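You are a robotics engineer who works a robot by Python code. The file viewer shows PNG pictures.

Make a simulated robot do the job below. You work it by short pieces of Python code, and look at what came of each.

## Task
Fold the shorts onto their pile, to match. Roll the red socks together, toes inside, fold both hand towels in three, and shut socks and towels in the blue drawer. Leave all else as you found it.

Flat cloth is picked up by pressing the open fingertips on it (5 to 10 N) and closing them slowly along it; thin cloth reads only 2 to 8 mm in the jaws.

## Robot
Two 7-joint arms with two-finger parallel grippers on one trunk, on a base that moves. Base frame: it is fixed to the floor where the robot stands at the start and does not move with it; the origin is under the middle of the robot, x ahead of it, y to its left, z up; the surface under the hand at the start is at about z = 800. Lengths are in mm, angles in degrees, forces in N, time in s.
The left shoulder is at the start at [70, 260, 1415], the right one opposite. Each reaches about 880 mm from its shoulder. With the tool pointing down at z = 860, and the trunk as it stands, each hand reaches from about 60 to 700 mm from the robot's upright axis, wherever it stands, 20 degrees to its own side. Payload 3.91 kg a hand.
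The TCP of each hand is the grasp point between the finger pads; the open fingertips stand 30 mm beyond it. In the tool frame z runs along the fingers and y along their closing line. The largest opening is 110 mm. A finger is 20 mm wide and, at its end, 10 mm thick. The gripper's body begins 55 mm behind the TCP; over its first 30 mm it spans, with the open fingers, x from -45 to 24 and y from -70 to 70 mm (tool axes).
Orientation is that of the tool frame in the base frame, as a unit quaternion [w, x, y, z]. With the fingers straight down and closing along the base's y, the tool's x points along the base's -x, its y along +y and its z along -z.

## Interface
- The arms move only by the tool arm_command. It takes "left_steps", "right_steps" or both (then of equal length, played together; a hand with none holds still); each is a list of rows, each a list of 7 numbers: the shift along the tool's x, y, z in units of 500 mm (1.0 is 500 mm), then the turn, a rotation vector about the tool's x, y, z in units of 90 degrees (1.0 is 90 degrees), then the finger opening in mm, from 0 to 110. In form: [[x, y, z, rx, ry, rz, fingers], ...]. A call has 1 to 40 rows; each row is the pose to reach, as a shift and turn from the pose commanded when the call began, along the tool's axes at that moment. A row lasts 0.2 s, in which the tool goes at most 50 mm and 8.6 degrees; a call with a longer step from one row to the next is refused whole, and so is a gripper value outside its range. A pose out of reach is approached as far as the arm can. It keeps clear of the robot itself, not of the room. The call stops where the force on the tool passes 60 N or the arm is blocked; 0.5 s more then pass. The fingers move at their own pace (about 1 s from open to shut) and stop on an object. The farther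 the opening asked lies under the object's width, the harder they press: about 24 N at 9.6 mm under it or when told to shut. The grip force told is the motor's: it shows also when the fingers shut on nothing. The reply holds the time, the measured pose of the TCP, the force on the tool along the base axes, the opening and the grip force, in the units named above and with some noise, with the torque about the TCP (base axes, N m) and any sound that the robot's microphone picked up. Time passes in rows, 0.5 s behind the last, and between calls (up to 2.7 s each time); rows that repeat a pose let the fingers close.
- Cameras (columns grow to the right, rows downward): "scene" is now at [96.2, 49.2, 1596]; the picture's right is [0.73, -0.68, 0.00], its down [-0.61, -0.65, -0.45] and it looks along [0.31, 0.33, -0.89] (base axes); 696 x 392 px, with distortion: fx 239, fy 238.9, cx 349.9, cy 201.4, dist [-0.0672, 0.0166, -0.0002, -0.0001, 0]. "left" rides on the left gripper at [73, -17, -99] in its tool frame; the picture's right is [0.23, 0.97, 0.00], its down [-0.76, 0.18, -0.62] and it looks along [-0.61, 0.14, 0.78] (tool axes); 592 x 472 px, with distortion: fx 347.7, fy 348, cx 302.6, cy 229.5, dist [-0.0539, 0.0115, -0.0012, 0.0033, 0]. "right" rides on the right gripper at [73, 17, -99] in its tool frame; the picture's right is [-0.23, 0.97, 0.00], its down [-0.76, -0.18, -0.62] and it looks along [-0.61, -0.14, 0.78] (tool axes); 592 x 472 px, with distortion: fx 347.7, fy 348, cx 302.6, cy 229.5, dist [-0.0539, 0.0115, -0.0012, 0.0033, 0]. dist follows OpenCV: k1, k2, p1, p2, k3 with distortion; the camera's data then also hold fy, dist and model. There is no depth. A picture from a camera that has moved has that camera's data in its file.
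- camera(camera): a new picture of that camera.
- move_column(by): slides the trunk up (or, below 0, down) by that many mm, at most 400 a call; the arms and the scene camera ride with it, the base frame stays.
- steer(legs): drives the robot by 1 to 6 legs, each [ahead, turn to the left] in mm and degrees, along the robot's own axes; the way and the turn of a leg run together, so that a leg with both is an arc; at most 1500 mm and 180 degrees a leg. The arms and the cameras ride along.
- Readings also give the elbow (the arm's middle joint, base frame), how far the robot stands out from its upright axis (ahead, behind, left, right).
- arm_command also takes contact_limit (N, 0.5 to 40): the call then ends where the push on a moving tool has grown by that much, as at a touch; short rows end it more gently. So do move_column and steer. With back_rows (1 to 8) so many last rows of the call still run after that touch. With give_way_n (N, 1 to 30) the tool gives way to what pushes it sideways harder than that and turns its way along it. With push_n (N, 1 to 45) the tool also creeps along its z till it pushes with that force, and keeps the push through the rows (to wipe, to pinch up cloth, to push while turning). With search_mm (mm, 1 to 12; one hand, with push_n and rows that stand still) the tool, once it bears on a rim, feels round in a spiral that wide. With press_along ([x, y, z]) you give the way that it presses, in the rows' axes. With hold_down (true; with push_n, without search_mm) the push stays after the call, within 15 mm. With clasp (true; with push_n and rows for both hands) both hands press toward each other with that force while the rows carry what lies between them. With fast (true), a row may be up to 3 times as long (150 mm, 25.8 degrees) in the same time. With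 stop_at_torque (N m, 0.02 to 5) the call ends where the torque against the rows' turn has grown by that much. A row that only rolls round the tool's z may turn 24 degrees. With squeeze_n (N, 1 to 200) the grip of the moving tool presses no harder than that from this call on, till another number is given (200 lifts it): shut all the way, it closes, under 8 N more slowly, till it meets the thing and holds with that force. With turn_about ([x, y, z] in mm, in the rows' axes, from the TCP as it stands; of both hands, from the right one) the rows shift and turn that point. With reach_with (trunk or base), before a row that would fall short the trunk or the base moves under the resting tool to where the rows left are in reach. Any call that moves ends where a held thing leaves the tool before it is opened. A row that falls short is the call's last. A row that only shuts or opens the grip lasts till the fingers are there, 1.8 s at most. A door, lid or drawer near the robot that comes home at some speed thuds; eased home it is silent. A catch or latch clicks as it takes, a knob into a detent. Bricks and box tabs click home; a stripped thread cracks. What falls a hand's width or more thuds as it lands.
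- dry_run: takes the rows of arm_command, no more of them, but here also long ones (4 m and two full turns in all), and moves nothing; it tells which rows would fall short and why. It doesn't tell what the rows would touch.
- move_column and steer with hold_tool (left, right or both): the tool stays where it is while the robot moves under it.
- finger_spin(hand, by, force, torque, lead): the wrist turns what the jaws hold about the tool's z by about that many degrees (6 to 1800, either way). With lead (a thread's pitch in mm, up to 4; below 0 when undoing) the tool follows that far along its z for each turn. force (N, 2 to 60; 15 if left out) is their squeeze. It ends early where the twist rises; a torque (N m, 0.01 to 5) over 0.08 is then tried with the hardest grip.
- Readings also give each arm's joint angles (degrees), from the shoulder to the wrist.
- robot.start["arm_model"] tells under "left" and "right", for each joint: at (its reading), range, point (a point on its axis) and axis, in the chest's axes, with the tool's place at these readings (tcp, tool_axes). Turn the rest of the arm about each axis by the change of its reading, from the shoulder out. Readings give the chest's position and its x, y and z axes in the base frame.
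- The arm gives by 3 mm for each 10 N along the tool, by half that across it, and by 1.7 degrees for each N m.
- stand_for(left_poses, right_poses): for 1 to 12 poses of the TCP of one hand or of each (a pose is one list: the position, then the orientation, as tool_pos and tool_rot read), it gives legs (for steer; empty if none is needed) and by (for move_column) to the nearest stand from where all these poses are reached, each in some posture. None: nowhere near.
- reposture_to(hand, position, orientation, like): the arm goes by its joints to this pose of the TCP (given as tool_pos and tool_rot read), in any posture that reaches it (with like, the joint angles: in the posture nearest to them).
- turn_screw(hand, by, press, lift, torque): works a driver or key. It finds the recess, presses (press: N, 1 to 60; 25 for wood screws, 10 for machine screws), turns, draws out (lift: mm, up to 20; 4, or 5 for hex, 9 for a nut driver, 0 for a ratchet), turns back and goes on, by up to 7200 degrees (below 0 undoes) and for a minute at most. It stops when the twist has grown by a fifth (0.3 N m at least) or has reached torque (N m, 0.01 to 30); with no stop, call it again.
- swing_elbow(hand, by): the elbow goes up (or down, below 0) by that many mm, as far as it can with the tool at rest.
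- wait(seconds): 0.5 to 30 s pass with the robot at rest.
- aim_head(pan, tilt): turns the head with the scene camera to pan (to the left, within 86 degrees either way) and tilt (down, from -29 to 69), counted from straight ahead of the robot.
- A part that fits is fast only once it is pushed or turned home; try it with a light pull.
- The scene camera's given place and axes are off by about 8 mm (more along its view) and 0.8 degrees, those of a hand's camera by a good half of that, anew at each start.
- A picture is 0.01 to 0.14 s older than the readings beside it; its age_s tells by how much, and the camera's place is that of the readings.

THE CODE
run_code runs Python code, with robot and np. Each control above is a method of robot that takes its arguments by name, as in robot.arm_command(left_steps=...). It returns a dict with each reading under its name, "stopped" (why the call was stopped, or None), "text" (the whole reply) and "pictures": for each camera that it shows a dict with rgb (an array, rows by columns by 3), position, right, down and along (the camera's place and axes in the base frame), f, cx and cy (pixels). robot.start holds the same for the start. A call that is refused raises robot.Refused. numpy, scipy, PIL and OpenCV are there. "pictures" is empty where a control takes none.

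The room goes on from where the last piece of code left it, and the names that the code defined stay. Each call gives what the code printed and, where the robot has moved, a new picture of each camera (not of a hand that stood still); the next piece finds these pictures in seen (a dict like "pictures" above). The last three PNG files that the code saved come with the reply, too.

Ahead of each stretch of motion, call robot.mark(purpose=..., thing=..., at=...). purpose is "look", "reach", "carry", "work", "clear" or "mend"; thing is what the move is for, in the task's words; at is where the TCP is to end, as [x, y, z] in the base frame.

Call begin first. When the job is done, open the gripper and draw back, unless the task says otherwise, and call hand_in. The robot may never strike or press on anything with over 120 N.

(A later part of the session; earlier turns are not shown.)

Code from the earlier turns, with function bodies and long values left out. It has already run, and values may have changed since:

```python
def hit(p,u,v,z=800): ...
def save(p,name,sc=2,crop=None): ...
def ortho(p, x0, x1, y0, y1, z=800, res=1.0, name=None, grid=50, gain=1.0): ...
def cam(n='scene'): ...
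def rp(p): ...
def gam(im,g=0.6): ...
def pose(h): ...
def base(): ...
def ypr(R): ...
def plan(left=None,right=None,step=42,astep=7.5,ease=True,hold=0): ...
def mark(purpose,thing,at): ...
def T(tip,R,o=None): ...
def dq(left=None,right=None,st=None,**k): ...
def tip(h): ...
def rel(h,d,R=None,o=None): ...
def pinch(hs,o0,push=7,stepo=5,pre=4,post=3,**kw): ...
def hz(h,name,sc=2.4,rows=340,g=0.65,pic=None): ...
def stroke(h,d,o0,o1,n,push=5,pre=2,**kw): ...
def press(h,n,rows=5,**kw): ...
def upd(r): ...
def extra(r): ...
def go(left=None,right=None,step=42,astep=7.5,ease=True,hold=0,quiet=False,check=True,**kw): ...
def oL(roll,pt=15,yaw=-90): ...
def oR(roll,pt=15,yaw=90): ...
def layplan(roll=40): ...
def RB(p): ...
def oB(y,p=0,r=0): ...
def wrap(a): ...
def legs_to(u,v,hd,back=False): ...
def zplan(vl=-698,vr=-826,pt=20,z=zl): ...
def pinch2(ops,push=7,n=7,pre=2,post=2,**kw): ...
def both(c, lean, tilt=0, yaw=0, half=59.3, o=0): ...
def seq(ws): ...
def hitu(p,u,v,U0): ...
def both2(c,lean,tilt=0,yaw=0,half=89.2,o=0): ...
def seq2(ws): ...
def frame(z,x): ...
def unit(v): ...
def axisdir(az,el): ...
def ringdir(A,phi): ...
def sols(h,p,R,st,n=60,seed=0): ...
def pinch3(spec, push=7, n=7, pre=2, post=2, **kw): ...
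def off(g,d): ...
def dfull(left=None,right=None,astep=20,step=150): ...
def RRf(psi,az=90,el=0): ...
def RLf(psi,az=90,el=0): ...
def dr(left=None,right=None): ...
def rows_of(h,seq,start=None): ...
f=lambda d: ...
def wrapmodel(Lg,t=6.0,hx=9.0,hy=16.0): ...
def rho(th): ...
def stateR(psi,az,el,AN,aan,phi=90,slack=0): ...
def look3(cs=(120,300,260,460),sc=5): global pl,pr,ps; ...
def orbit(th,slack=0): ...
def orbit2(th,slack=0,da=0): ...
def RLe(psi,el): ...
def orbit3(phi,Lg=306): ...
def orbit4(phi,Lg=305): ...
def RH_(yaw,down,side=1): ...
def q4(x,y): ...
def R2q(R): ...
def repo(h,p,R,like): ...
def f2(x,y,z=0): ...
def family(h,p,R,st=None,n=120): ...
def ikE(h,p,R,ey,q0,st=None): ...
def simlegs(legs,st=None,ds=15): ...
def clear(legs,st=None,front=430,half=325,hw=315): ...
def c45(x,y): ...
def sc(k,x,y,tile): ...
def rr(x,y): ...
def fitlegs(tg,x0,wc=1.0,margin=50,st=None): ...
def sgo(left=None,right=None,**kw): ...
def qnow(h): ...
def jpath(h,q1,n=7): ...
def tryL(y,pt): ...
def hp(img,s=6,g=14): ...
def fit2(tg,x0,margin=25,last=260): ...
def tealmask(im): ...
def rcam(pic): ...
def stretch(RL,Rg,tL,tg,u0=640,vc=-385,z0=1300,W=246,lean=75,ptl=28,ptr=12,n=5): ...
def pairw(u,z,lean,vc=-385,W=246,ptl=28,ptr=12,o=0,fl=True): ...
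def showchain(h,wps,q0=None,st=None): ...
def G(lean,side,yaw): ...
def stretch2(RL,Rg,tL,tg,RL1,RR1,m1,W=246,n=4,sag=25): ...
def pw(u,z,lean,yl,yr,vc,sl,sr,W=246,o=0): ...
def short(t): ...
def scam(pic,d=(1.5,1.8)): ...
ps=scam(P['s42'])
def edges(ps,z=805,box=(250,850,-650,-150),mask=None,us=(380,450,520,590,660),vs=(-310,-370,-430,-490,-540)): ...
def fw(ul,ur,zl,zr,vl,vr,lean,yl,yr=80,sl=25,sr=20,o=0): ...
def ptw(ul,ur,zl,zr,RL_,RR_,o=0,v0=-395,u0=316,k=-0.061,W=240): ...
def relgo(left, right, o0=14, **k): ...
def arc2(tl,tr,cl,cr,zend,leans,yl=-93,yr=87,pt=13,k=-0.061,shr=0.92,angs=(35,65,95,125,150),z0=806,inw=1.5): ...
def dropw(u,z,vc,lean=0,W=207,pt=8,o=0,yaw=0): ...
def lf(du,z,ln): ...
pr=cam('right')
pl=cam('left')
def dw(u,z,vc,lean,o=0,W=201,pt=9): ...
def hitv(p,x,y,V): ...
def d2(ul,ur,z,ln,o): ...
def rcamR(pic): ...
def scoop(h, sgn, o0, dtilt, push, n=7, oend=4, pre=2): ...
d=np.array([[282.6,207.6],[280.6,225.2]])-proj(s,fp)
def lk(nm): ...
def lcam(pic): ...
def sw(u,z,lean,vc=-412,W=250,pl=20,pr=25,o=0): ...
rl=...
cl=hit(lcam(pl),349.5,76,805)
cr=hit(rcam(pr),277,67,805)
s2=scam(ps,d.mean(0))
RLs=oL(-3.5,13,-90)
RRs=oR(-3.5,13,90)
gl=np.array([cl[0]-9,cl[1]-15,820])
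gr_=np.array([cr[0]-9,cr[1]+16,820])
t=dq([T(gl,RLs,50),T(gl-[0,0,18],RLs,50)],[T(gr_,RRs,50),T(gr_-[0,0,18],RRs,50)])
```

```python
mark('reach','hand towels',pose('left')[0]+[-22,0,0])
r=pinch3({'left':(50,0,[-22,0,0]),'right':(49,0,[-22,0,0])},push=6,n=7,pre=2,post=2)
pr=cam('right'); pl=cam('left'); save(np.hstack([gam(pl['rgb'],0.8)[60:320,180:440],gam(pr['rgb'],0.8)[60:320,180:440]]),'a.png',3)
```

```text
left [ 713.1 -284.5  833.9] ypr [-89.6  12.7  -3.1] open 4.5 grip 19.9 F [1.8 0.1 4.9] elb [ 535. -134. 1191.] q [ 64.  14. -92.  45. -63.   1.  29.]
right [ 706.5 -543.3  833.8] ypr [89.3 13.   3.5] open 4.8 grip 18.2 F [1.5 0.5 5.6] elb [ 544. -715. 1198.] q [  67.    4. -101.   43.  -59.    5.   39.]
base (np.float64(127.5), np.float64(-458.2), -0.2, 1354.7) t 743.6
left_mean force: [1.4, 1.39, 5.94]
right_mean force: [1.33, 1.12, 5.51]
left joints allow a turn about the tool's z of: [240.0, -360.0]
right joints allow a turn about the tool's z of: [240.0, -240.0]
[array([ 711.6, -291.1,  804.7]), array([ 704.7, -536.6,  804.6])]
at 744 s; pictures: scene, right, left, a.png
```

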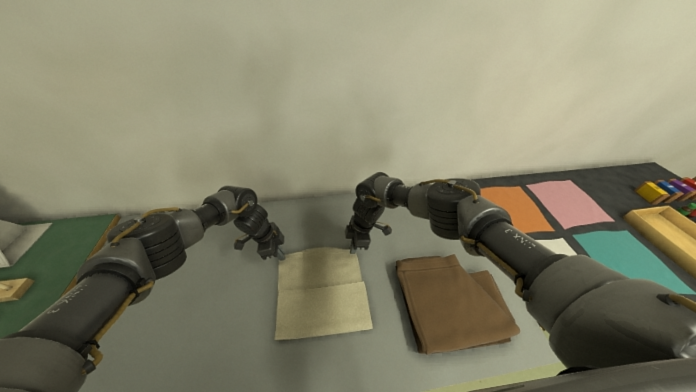

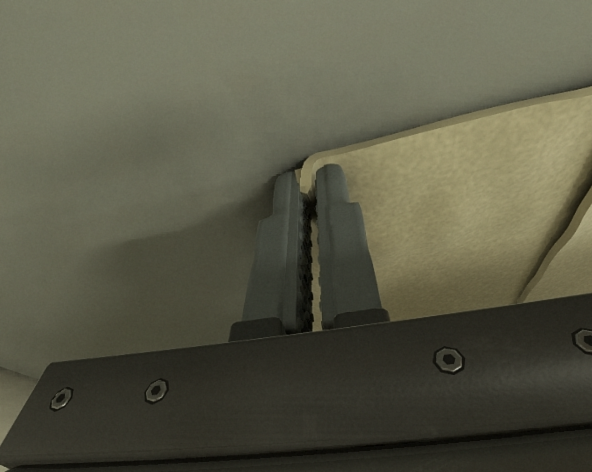

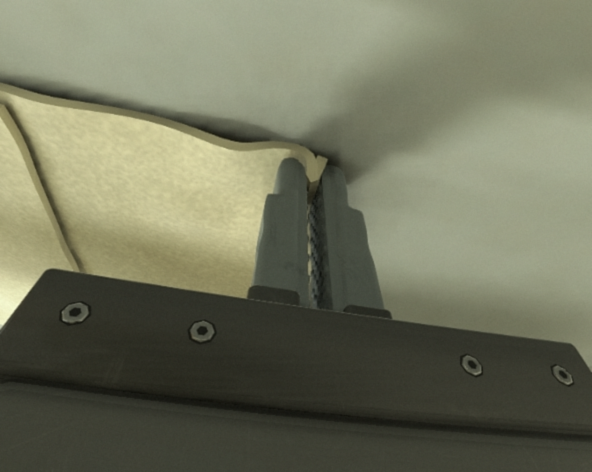

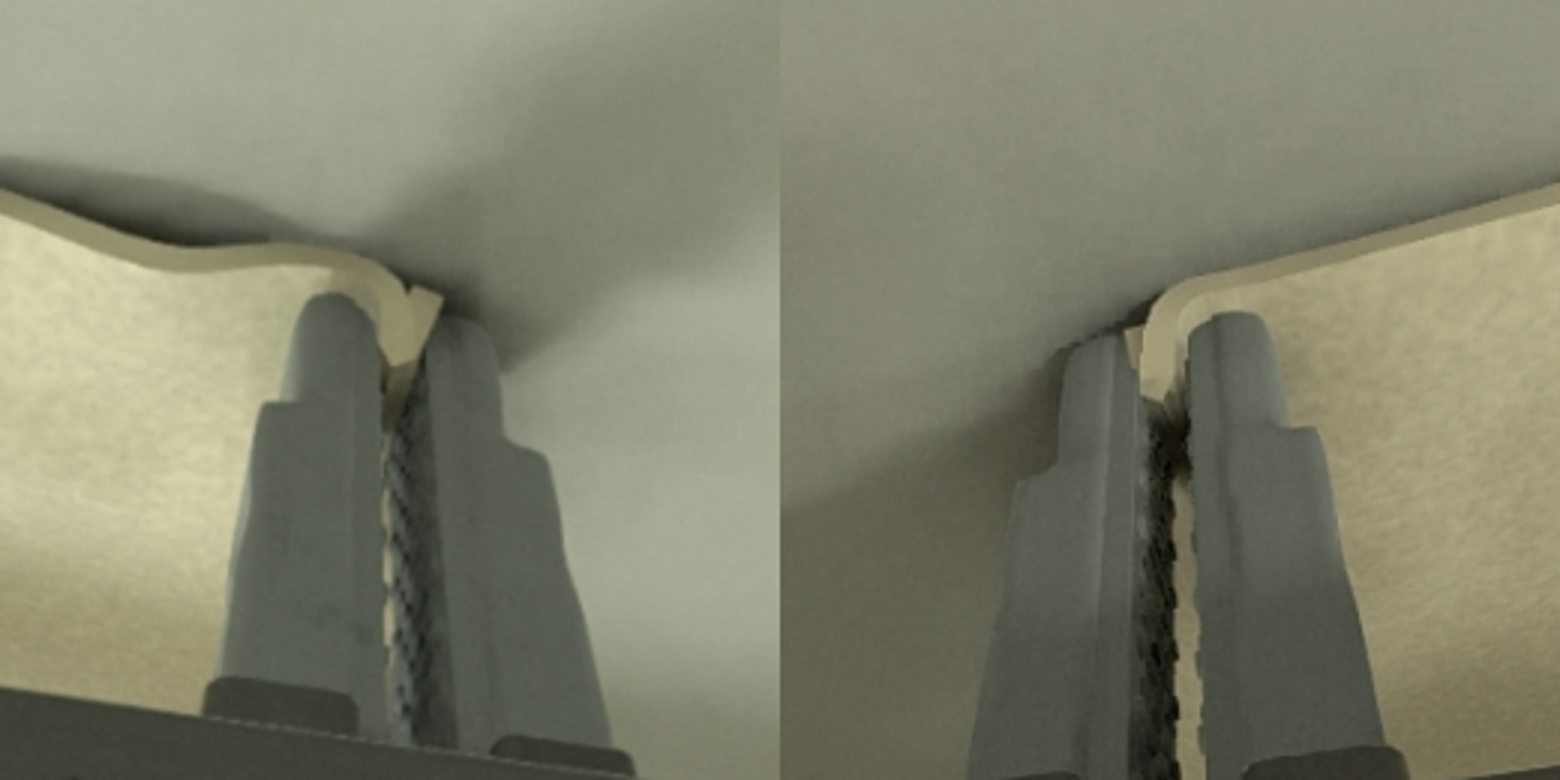

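```python
L,Rr=arc2(tip('left'),tip('right'),599,593,834,[0,6,13,20,26,30],yl=-90,yr=90,k=0.014,inw=1.0)
rL=[T([464,-295,835],oL(30,13,-90),26),T([436,-296,838],oL(28,13,-90),32),T([425,-300,862],oL(20,12,-90),50),T([520,-312,880],oL(6,10,-90),62),T([580,-316,850],oL(-7,9,-90),62)]
rR=[T([460,-538,835],oR(30,13,90),26),T([432,-538,838],oR(28,13,90),32),T([421,-534,862],oR(24,14,90),50),T([520,-522,880],oR(12,13,90),62),T([574,-518,850],oR(-7,9,90),62)]
print(short(dq(L,Rr,step=26,astep=6)),short(dq(L+rL,Rr+rR,step=26,astep=6)))
mark('work','hand towels',L[-1][0])
sgo(L,Rr,step=26,astep=6)
look3((250,392,220,420),6)
```

```text
OK /15 left  17, 18, 19 (row 17: the arm can't take that pose from this posture;  19.0 mm and 5.0 ) /25
left [ 470.9 -287.7  858.9] ypr [-96.4  11.5  29.9] open 4.4 grip 20.6 F [-0.   0.2  0.3] elb [ 320.   52. 1094.] q [ 24.  45. -85. 124.   2. -65.  -5.]
right [ 466.2 -546.2  856.2] ypr [ 96.4  10.9 -30.6] open 4.5 grip 17.2 F [ 1.3 -0.  -0.9] elb [ 507. -822. 1163.] q [  61.   20. -127.  120.  -22.  -74.   59.]
base (np.float64(127.5), np.float64(-458.2), -0.2, 1355.3) t 747.2
left joints allow a turn about the tool's z of: [200.0, -230.0]
right joints allow a turn about the tool's z of: [280.0, -280.0]
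at 747 s; pictures: scene, right, left, a.png, b.png, c.png
```

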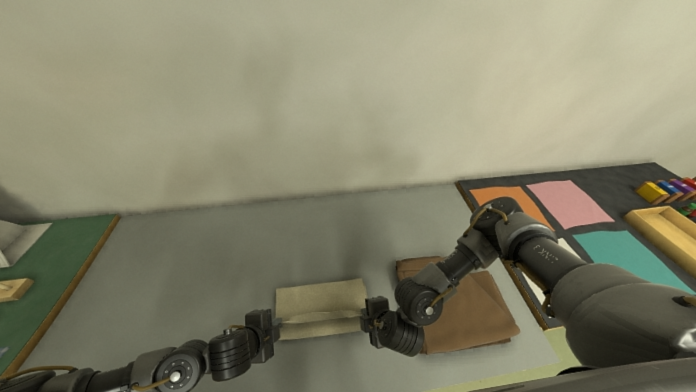

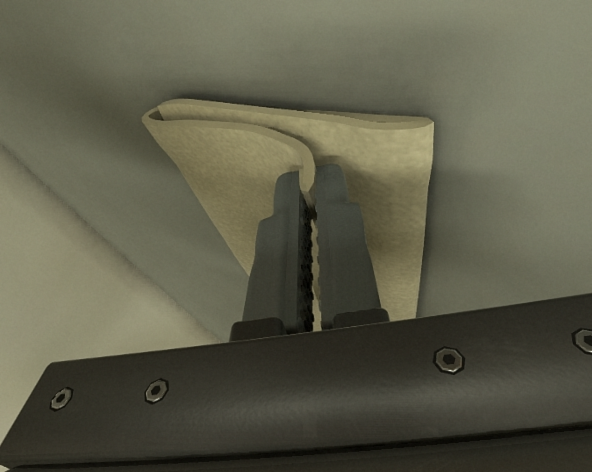

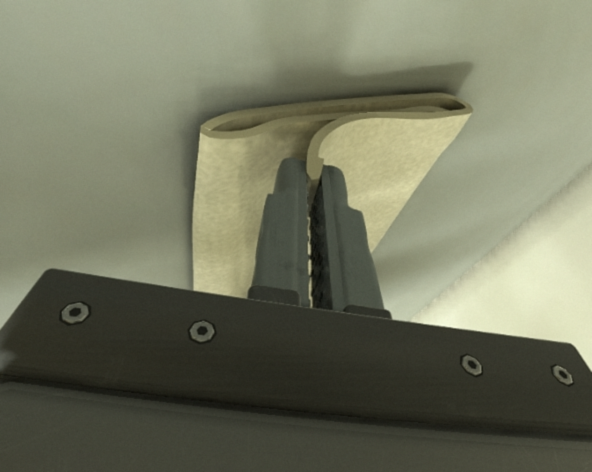

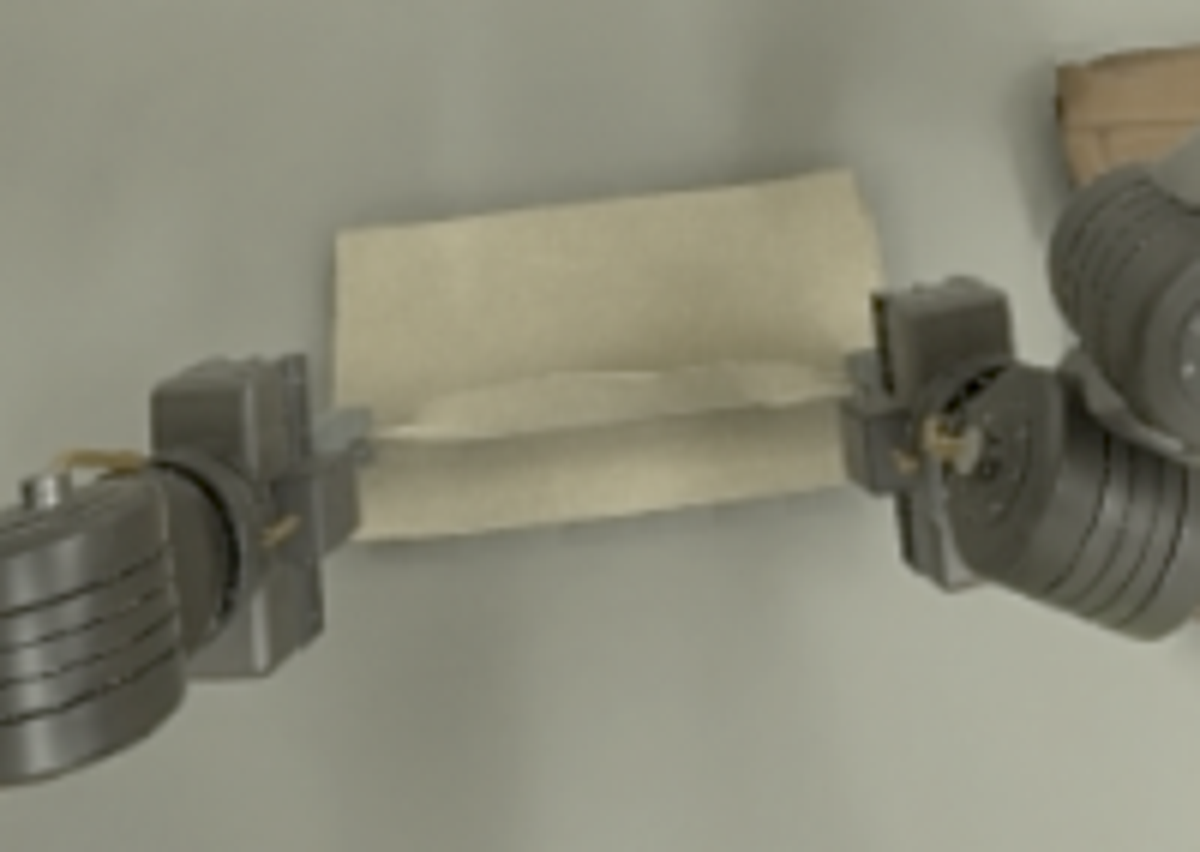

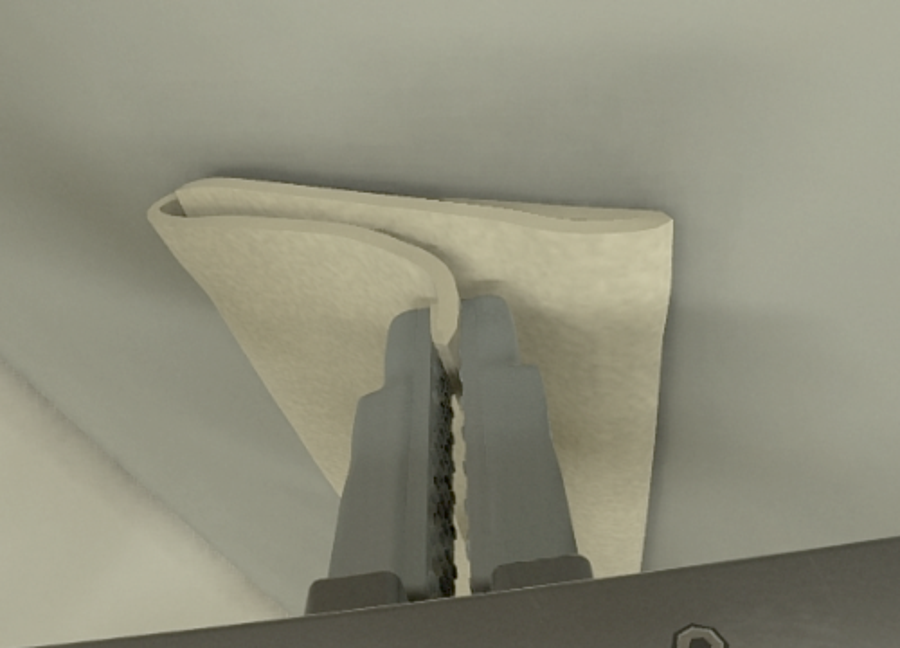

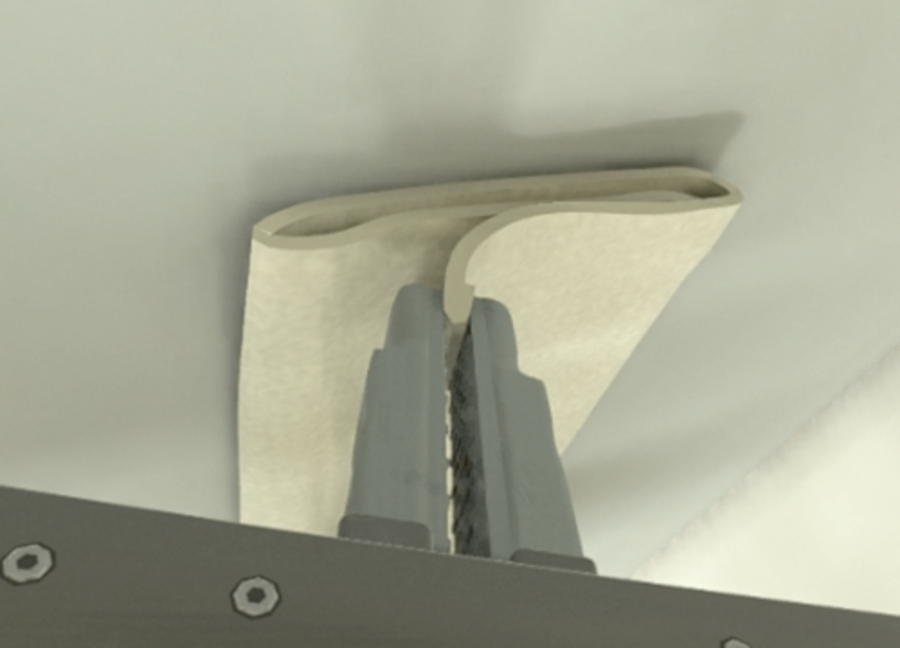

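```python
import inspect
print(rL); print(rR)
print(tip('left'), tip('right'))
```

```text
[(array([ 449.4, -288.3,  860.3]), array([[ 0.1,  0.9,  0.5],
       [ 1. ,  0. , -0.2],
       [-0.2,  0.5, -0.8]]), 26), (array([ 422.3, -289.3,  863.8]), array([[ 0.1,  0.9,  0.5],
       [ 1. ,  0. , -0.2],
       [-0.2,  0.5, -0.9]]), 32), (array([ 415. , -293.8,  889.6]), array([[ 0.1,  0.9,  0.3],
       [ 1. ,  0. , -0.2],
       [-0.2,  0.3, -0.9]]), 50), (array([ 516.9, -306.8,  909.4]), array([[ 0. ,  1. ,  0.1],
       [ 1. ,  0. , -0.2],
       [-0.2,  0.1, -1. ]]), 62), (array([ 583.6, -311.3,  879.4]), array([[-0. ,  1. , -0.1],
       [ 1. ,  0. , -0.2],
       [-0.2, -0.1, -1. ]]), 62)]
[(array([ 445.4, -544.7,  860.3]), array([[ 0.1, -0.9,  0.5],
       [-1. ,  0. ,  0.2],
       [-0.2, -0.5, -0.8]]), 26), (array([ 418.3, -544.7,  863.8]), array([[ 0.1, -0.9,  0.5],
       [-1. ,  0. ,  0.2],
       [-0.2, -0.5, -0.9]]), 32), (array([ 409.2, -541.3,  888.6]), array([[ 0.1, -0.9,  0.4],
       [-1. ,  0. ,  0.2],
       [-0.2, -0.4, -0.9]]), 50), (array([ 513.9, -528.7,  908.6]), array([[ 0. , -1. ,  0.2],
       [-1. ,  0. ,  0.2],
       [-0.2, -0.2, -1. ]]), 62), (array([ 577.6, -522.7,  879.4]), array([[-0. , -1. , -0.1],
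       [-1. ,  0. ,  0.2],
       [-0.2,  0.1, -1. ]]), 62)]
[ 485.2 -294.5  833.4] [ 480.8 -539.6  830.8]
at 747 s; pictures: none, as the robot has not moved
```

```python
look3()
```

```text
at 747 s; pictures: a.png, b.png, c.png
```

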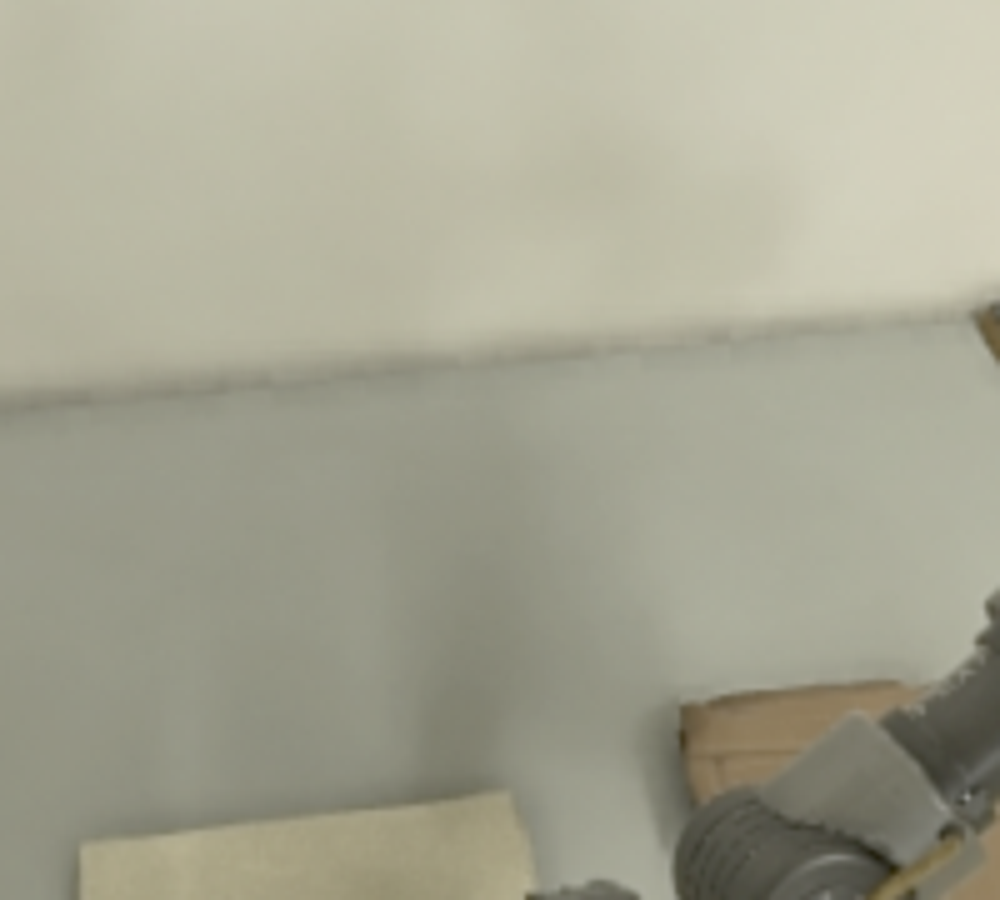

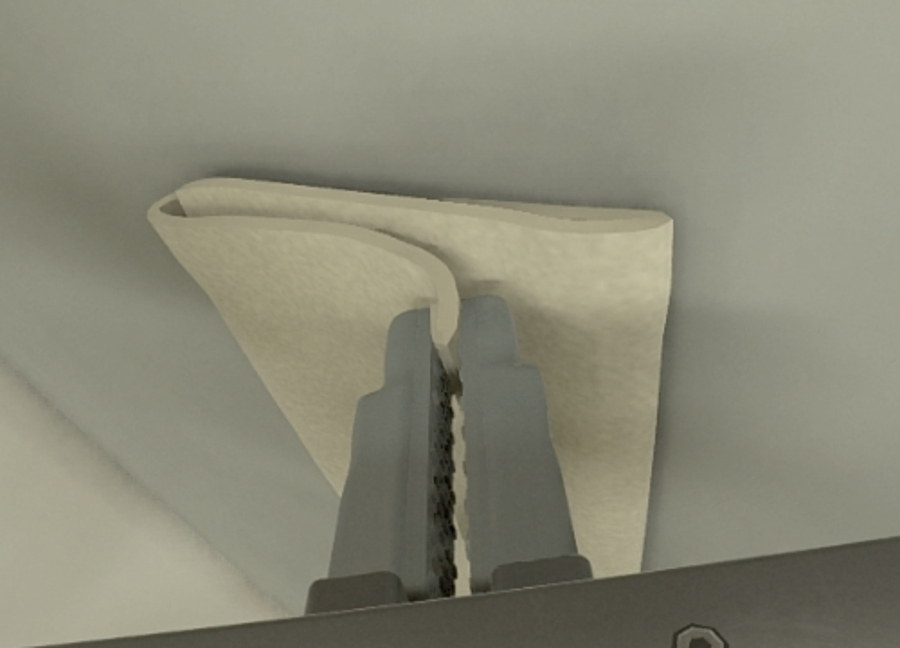

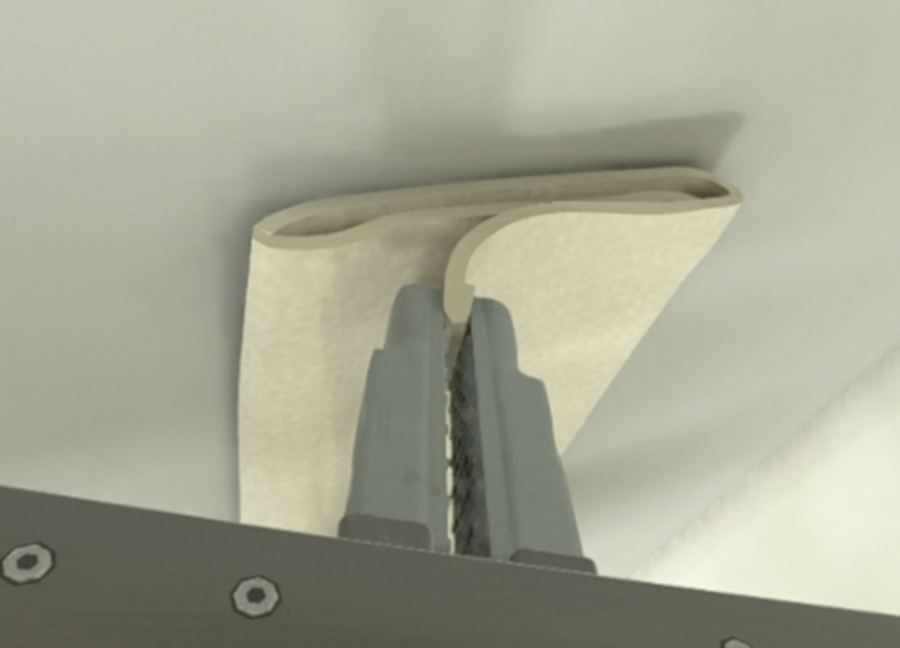

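```python
save(gam(ps['rgb'],0.7),'a.png',1.8)
def mk(pts):
    L=[T([u,vl,z],oL(ln,pt,-90),o) for (u,z,vl,vr,ln,pt,o) in pts]
    R=[T([u-4,vr,z],oR(ln,pt,90),o) for (u,z,vl,vr,ln,pt,o) in pts]
    return L,R
V={
'A':[(464,835,-294,-539,30,13,26),(440,838,-295,-538,30,13,32),(436,860,-298,-535,30,13,46)],
'B':[(464,835,-294,-539,32,13,26),(440,838,-295,-538,35,13,32),(436,860,-298,-535,35,13,46)],
'C':[(464,835,-294,-539,30,13,26),(440,838,-295,-538,30,13,32),(440,862,-298,-535,30,13,46),(520,880,-310,-522,22,11,62),(582,850,-316,-517,-7,9,62)],
'D':[(464,835,-294,-539,32,13,26),(440,838,-295,-538,35,13,32),(440,862,-298,-535,35,13,46),(530,880,-310,-522,25,11,62),(582,850,-316,-517,-7,9,62)],
}
for k,p in V.items():
    L,R=mk(p); print(k,short(dq(L,R,step=20)))
print(short(dq(rL,rR,step=20)))
print(qnow('left'),qnow('right'))
```

```text
A OK /5
B OK /5
C left  6, 7, 8, 9, 10, 11, 12 (row 6: the arm can't take that pose from this posture;  16.0 mm and 1.0 ) /14
D left  7, 8, 9, 10, 11, 12, 13, 14 (row 7: the arm can't take that pose from this posture;  18.0 mm and 1.0 ) /14
left  4, 5, 6, 7, 8 (row 4: the arm can't take that pose from this posture;  4.0 mm and 1.0 ) /15
[ 24.3  45.3 -85.2 123.6   1.7 -65.   -5.1] [  61.1   20.  -127.3  119.7  -22.   -74.1   58.8]
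at 747 s; pictures: scene, a.png
```

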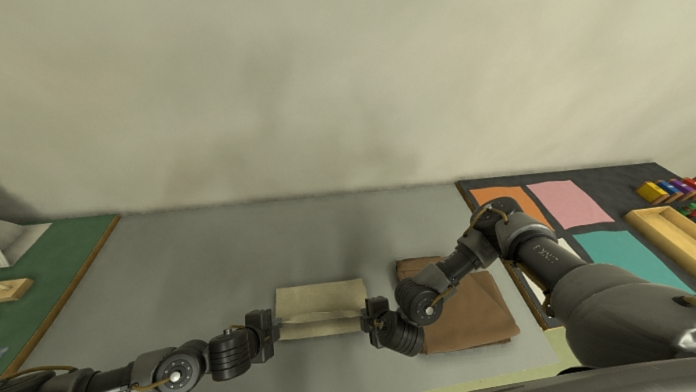

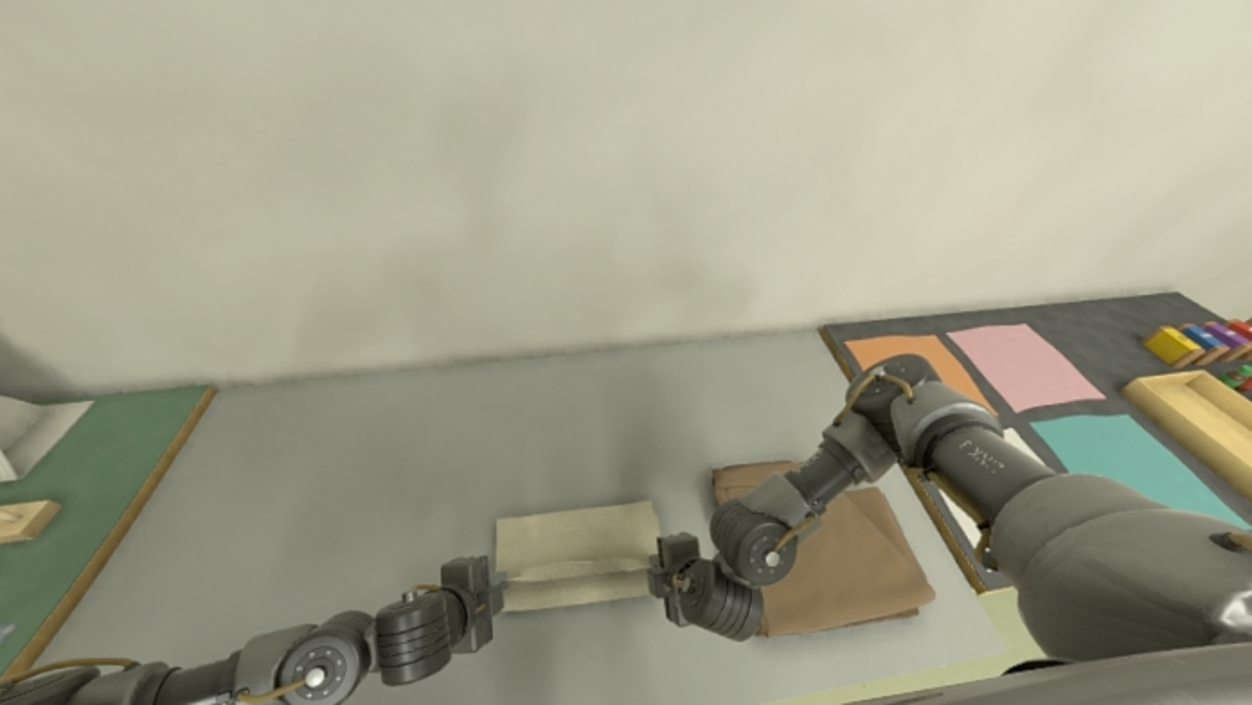

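```python
am=robot.start['arm_model']
for h in ('left','right'):
    j=am[h]
    try:
        print(h,[x['range'] for x in j['joints']])
    except Exception as e: print(j)
L,R=mk(V['C'])
pl_=plan(L,None,step=20)
print(robot.dry_run(left_steps=rows_of('left',pl_['left']))['text'])
```

```text
{'at': [6.89, 4.4, 26.87, 93.12, 3.94, -101.26, -31.07], 'range': [[-66.0, 170.0], [-23.0, 147.0], [-147.0, 147.0], [2.0, 144.0], [-84.0, 84.0], [-115.0, 115.0], [-172.0, 172.0]], 'point': [[69.9, 187.6, 0.1], [69.9, 259.9, 0.1], [83.5, 268.6, -112.2], [142.5, 303.0, -370.0], [350.4, 409.5, -355.1], [415.6, 448.8, -340.0], [415.6, 448.8, -395.0]], 'axis': [[0.0, -1.0, -0.0002], [0.9928, 0.0, 0.1201], [-0.1198, -0.0768, 0.9898], [0.4569, -0.8894, -0.0138], [-0.1675, -0.1012, 0.9807], [0.5159, -0.8567, -0.0003], [-0.0002, -0.0005, 1.0]], 'slides': [False, False, False, False, False, False, False], 'tcp': [415.6, 448.9, -530.0], 'tool_axes': [[-1.0, 0.0003, -0.0002], [0.0003, 1.0, 0.0005], [0.0002, 0.0005, -1.0]]}
{'at': [5.05, -6.53, -52.07, 86.6, -0.01, -94.84, 52.35], 'range': [[-66.0, 170.0], [-23.0, 147.0], [-147.0, 147.0], [2.0, 144.0], [-84.0, 84.0], [-115.0, 115.0], [-172.0, 172.0]], 'point': [[69.9, -188.0, 0.0], [69.9, -260.4, 0.0], [79.8, -247.4, -112.3], [121.7, -193.0, -370.0], [264.5, -7.8, -381.2], [311.7, 53.4, -374.7], [311.7, 53.4, -429.7]], 'axis': [[0.0, -1.0, -0.0002], [-0.9961, 0.0, -0.0881], [0.0875, 0.1139, -0.9896], [0.7919, -0.6107, -0.0002], [0.0516, 0.0672, -0.9964], [0.792, -0.6106, -0.0002], [0.0001, 0.0004, -1.0]], 'slides': [False, False, False, False, False, False, False], 'tcp': [311.7, 53.5, -564.7], 'tool_axes': [[-1.0, -0.0002, -0.0001], [-0.0002, 1.0, 0.0004], [0.0001, 0.0004, -1.0]]}
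left hand would fall short: row 6, 7, 8, 9, 10, 11, 12 (row 6: the arm can't take that pose from this posture; short by 16.0 mm and 1.0 degrees; another posture of the arm reaches the last pose; with reach_with the robot looks for a place from which the rows are in reach)
at 747 s; pictures: scene
```

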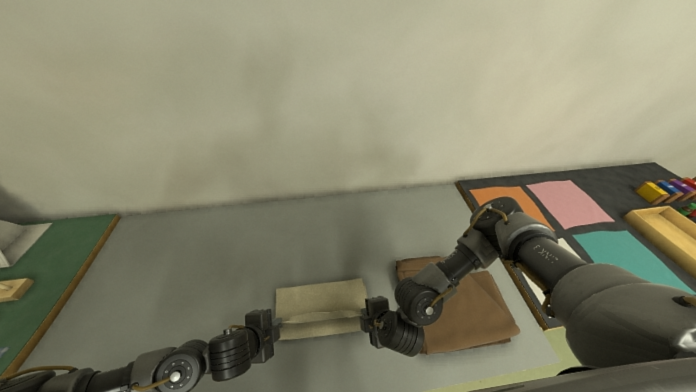

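```python
import itertools
def tryL(p,step=20,st=None):
    L,R=mk(p); return short(dq(L,None,st=st,step=step))
for lean2,lean3,z3,pt in itertools.product((30,20),(20,10,0),(865,885),(13,)):
    p=[(464,835,-294,-539,30,13,26),(440,838,-295,-538,30,13,32),(438,858,-298,-535,lean2,pt,46),(520,z3,-310,-522,lean3,pt-2,62),(582,850,-316,-517,-7,9,62)]
    print(lean2,lean3,z3,tryL(p))
b=base(); print(b)
for dz in (30,55):
    print(dz,tryL(V['C'],st=(b[0],b[1],b[2],b[3]+dz)))
```

```text
30 20 865 left  5, 6, 7, 8 (row 5: the arm can't take that pose from this posture;  7.0 mm and 1.0 ) /13
30 20 885 left  6, 7 (row 6: joint 3 at its end ;  18.0 mm and 2.0 ) /14
30 10 865 left  5, 6, 7, 8, 9, 10, 11, 12 (row 5: the arm can't take that pose from this posture;  15.0 mm and 5.0 ) /13
30 10 885 left  5, 6, 7, 8, 9 (row 5: the arm can't take that pose from this posture;  8.0 mm and 2.0 ) /14
30 0 865 left  5, 6, 7, 8, 9, 10, 11 (row 5: the arm can't take that pose from this posture;  7.0 mm and 4.0 ) /14
30 0 885 left  5, 6, 7, 8, 9, 10, 11 (row 5: the arm can't take that pose from this posture;  12.0 mm and 5.0 ) /14
20 20 865 left  4, 5 (row 4: the arm can't take that pose from this posture;  7.0 mm and 3.0 ) /13
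20 20 885 left  4, 5 (row 4: the arm can't take that pose from this posture;  6.0 mm and 3.0 ) /14
20 10 865 left  4, 5, 6, 7 (row 4: the arm can't take that pose from this posture;  14.0 mm and 5.0 ) /13
20 10 885 left  4, 5 (row 4: the arm can't take that pose from this posture;  6.0 mm and 3.0 ) /14
20 0 865 left  4, 5, 6, 7 (row 4: the arm can't take that pose from this posture;  14.0 mm and 5.0 ) /13
20 0 885 left  4, 5 (row 4: the arm can't take that pose from this posture;  7.0 mm and 3.0 ) /14
(np.float64(127.5), np.float64(-458.2), -0.2, 1355.3)
30 OK /14
55 OK /16
at 747 s; pictures: scene
```

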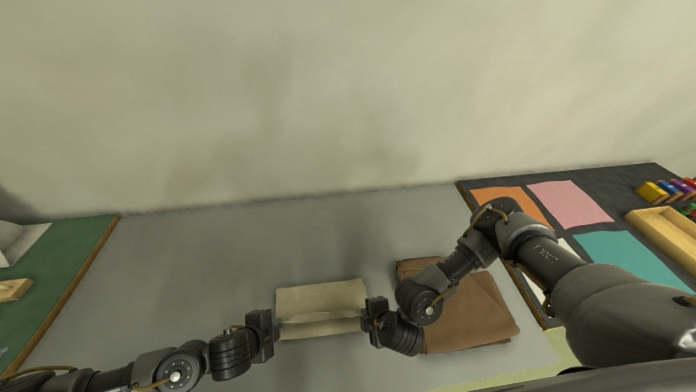

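```python
p=[(464,835,-294,-539,30,13,26),(436,839,-295,-538,30,13,32)]
L,R=mk(p); t=dq(L,R,step=20); print(short(t)); assert t.startswith('OK')
mark('clear','cream hand towel',L[-1][0])
r=relgo(L,R,step=20,o0=16)
print(tip('left'),tip('right'))
look3((220,392,230,430),5)
```

```text
OK /4
left [ 422.2 -287.9  864.3] ypr [-96.7  11.1  30.8] open 30.4 grip 0.1 F [0.  0.3 0.4] elb [ 260.   39. 1062.] q [ 12.  43. -89. 128.  44. -66. -47.]
right [ 417.6 -543.6  865.4] ypr [ 96.5  11.4 -30.6] open 30.3 grip 0.1 F [ 1.2  0.1 -0.7] elb [ 503. -807. 1149.] q [  59.   17. -132.  125.  -19.  -83.   61.]
base (np.float64(127.5), np.float64(-458.2), -0.2, 1355.3) t 753.6
left joints allow a turn about the tool's z of: [130.0, -220.0]
right joints allow a turn about the tool's z of: [140.0, -260.0]
[ 436.8 -294.6  839. ] [ 432.2 -536.8  840.1]
at 754 s; pictures: scene, right, left, a.png, b.png, c.png
```

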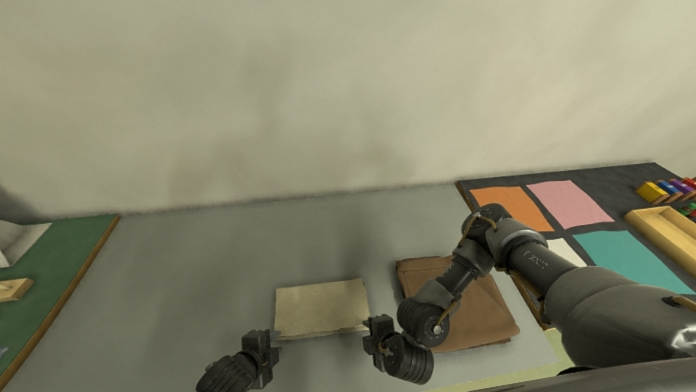

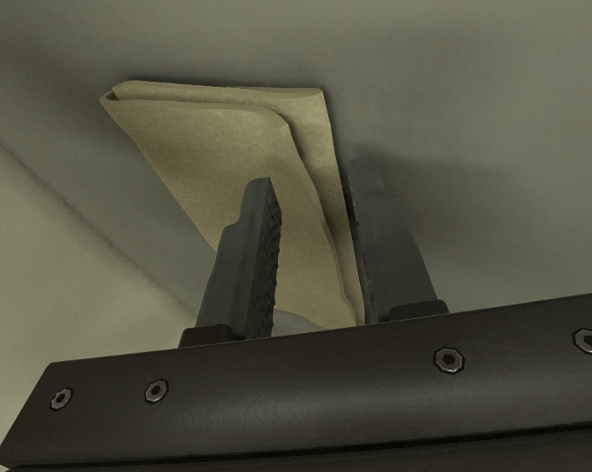

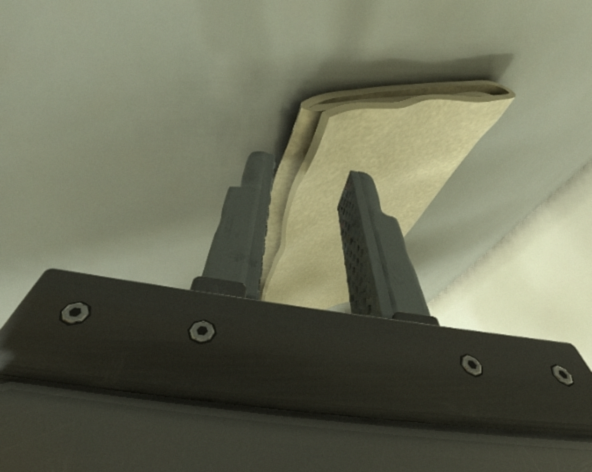

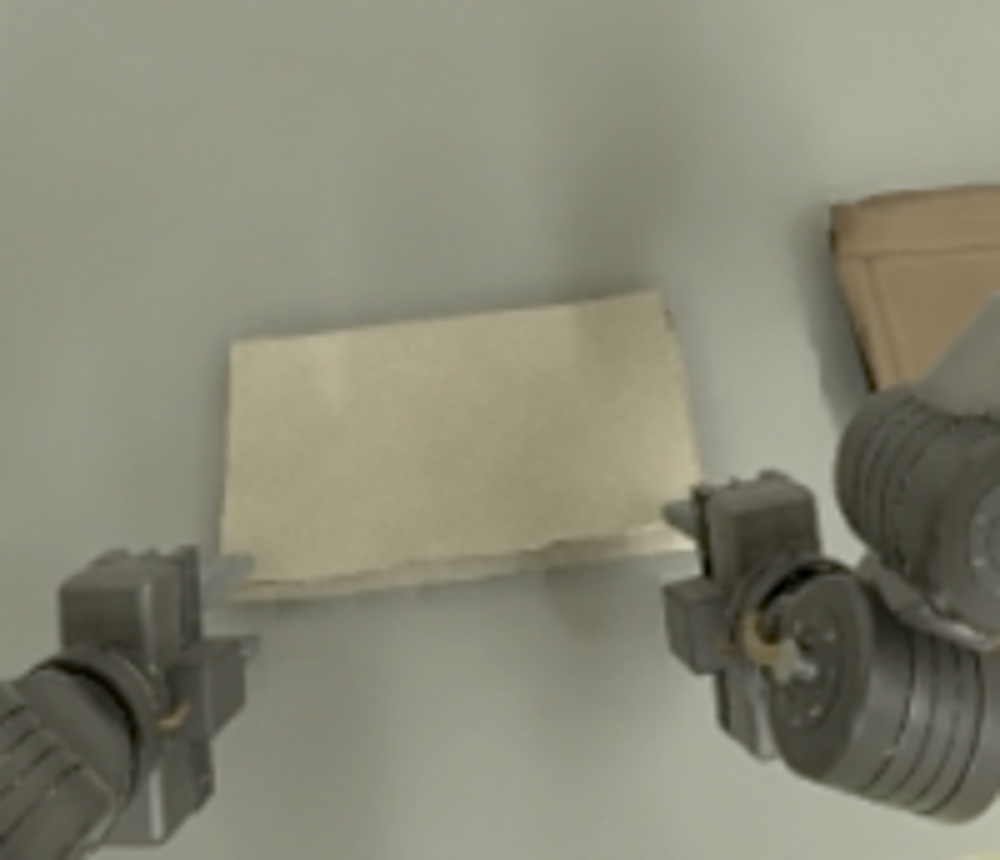

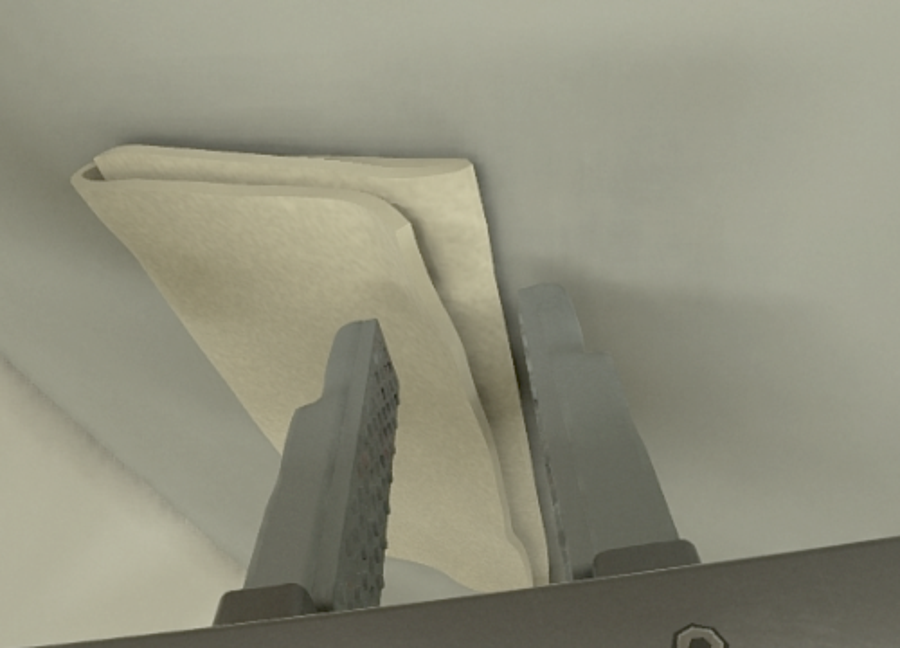

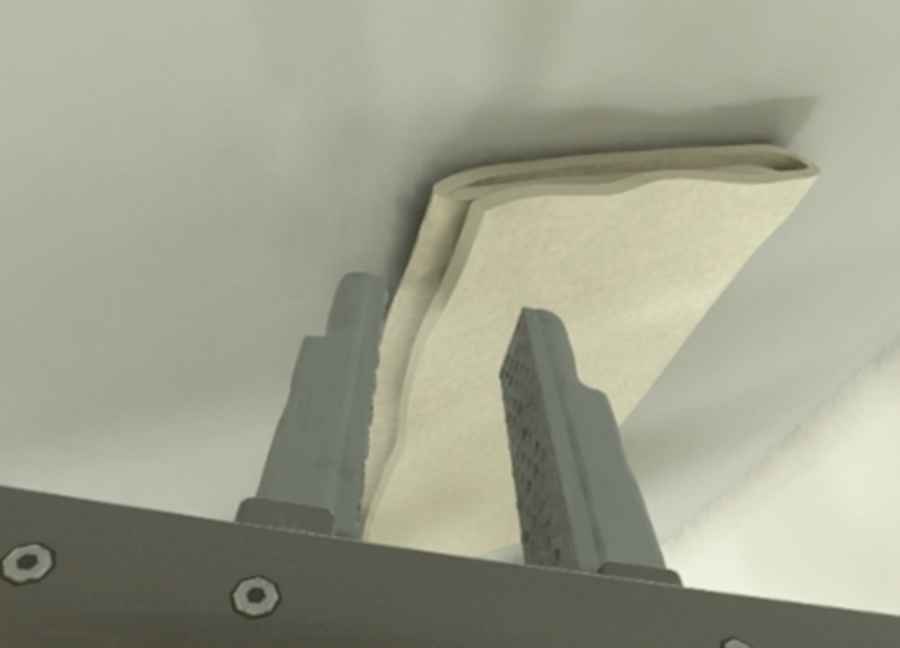

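```python
sp=scam(ps,(0.5,1.85))
ortho(sp,380,680,-620,-220,z=815,res=0.4,name='a.png',grid=20,gain=1.3)
ortho(rcam(pr),380,680,-620,-420,z=818,res=0.4,name='b.png',grid=20,gain=1.3)
ortho(lcam(pl),380,680,-420,-220,z=818,res=0.4,name='c.png',grid=20,gain=1.2)
```

```text
at 754 s; pictures: a.png, b.png, c.png
```

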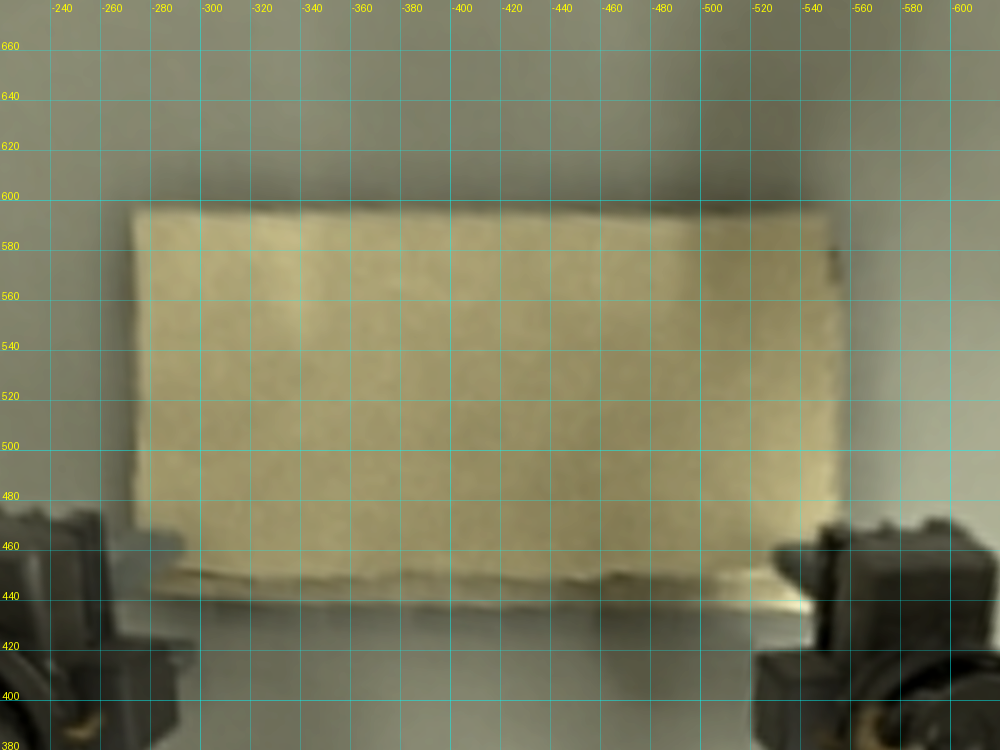

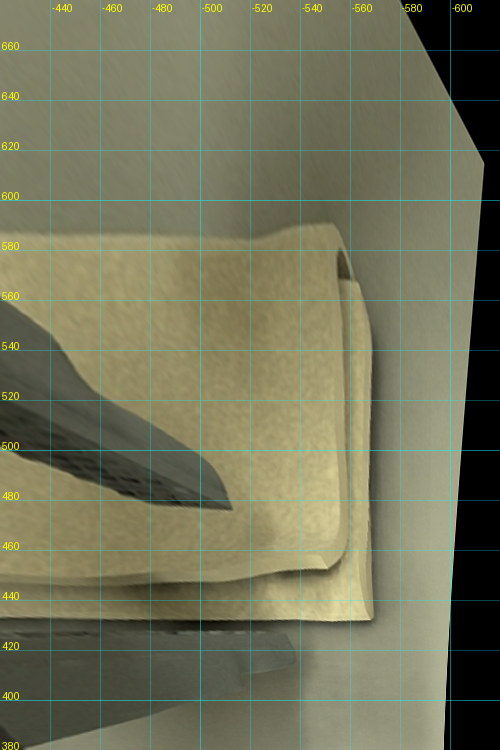

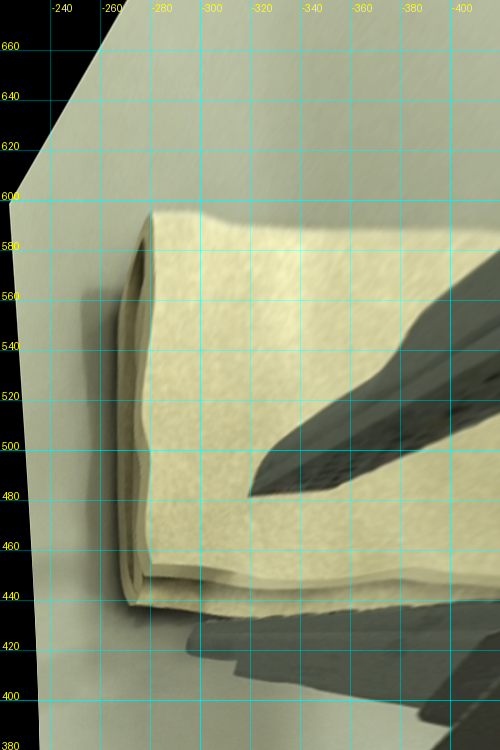

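```python
b=base()
def gp(z=834): return T([578,-314,z],oL(-7,9,-90),62),T([575,-515,z],oR(-7,9,90),62)
gL,gR=gp()
for dz in (40,55):
    st=(b[0],b[1],b[2],b[3]+dz)
    L=[T([520,-305,880],oL(14,11,-90),56),T([572,-313,856],oL(-4,9,-90),62),gL]; R=[T([517,-525,880],oR(14,11,90),56),T([569,-516,856],oR(-4,9,90),62),gR]
    L2=L+[T([578,-314,806],oL(-7,9,-90),62),T([551,-314,806],oL(-7,9,-90),0),T([543,-314,850],oL(-4,9,-90),0),T([526,-314,915],oL(4,9,-90),0),T([536,-314,985],oL(14,9,-90),0)]
    R2=R+[T([575,-515,806],oR(-7,9,90),62),T([548,-515,806],oR(-7,9,90),0),T([540,-515,850],oR(-4,9,90),0),T([523,-515,915],oR(4,9,90),0),T([533,-515,985],oR(14,9,90),0)]
    print(dz,short(dq(L,R,st=st,step=30)),'|',short(dq(L2,R2,st=st,step=30)))
```

```text
40 right  8 (row 8: the arm would meet the robot's body;  7.0 mm and 1.0 ) /8 | right  8, 9 (row 8: the arm would meet the robot's body;  29.0 mm and 0.0 ) /16
55 right  7, 8 (row 7: the arm would meet the robot's body;  22.0 mm and 6.0 ) /8 | right  7, 8, 9, 10 (row 7: the arm would meet the robot's body;  25.0 mm and 5.0 ) /16
at 754 s; pictures: scene
```

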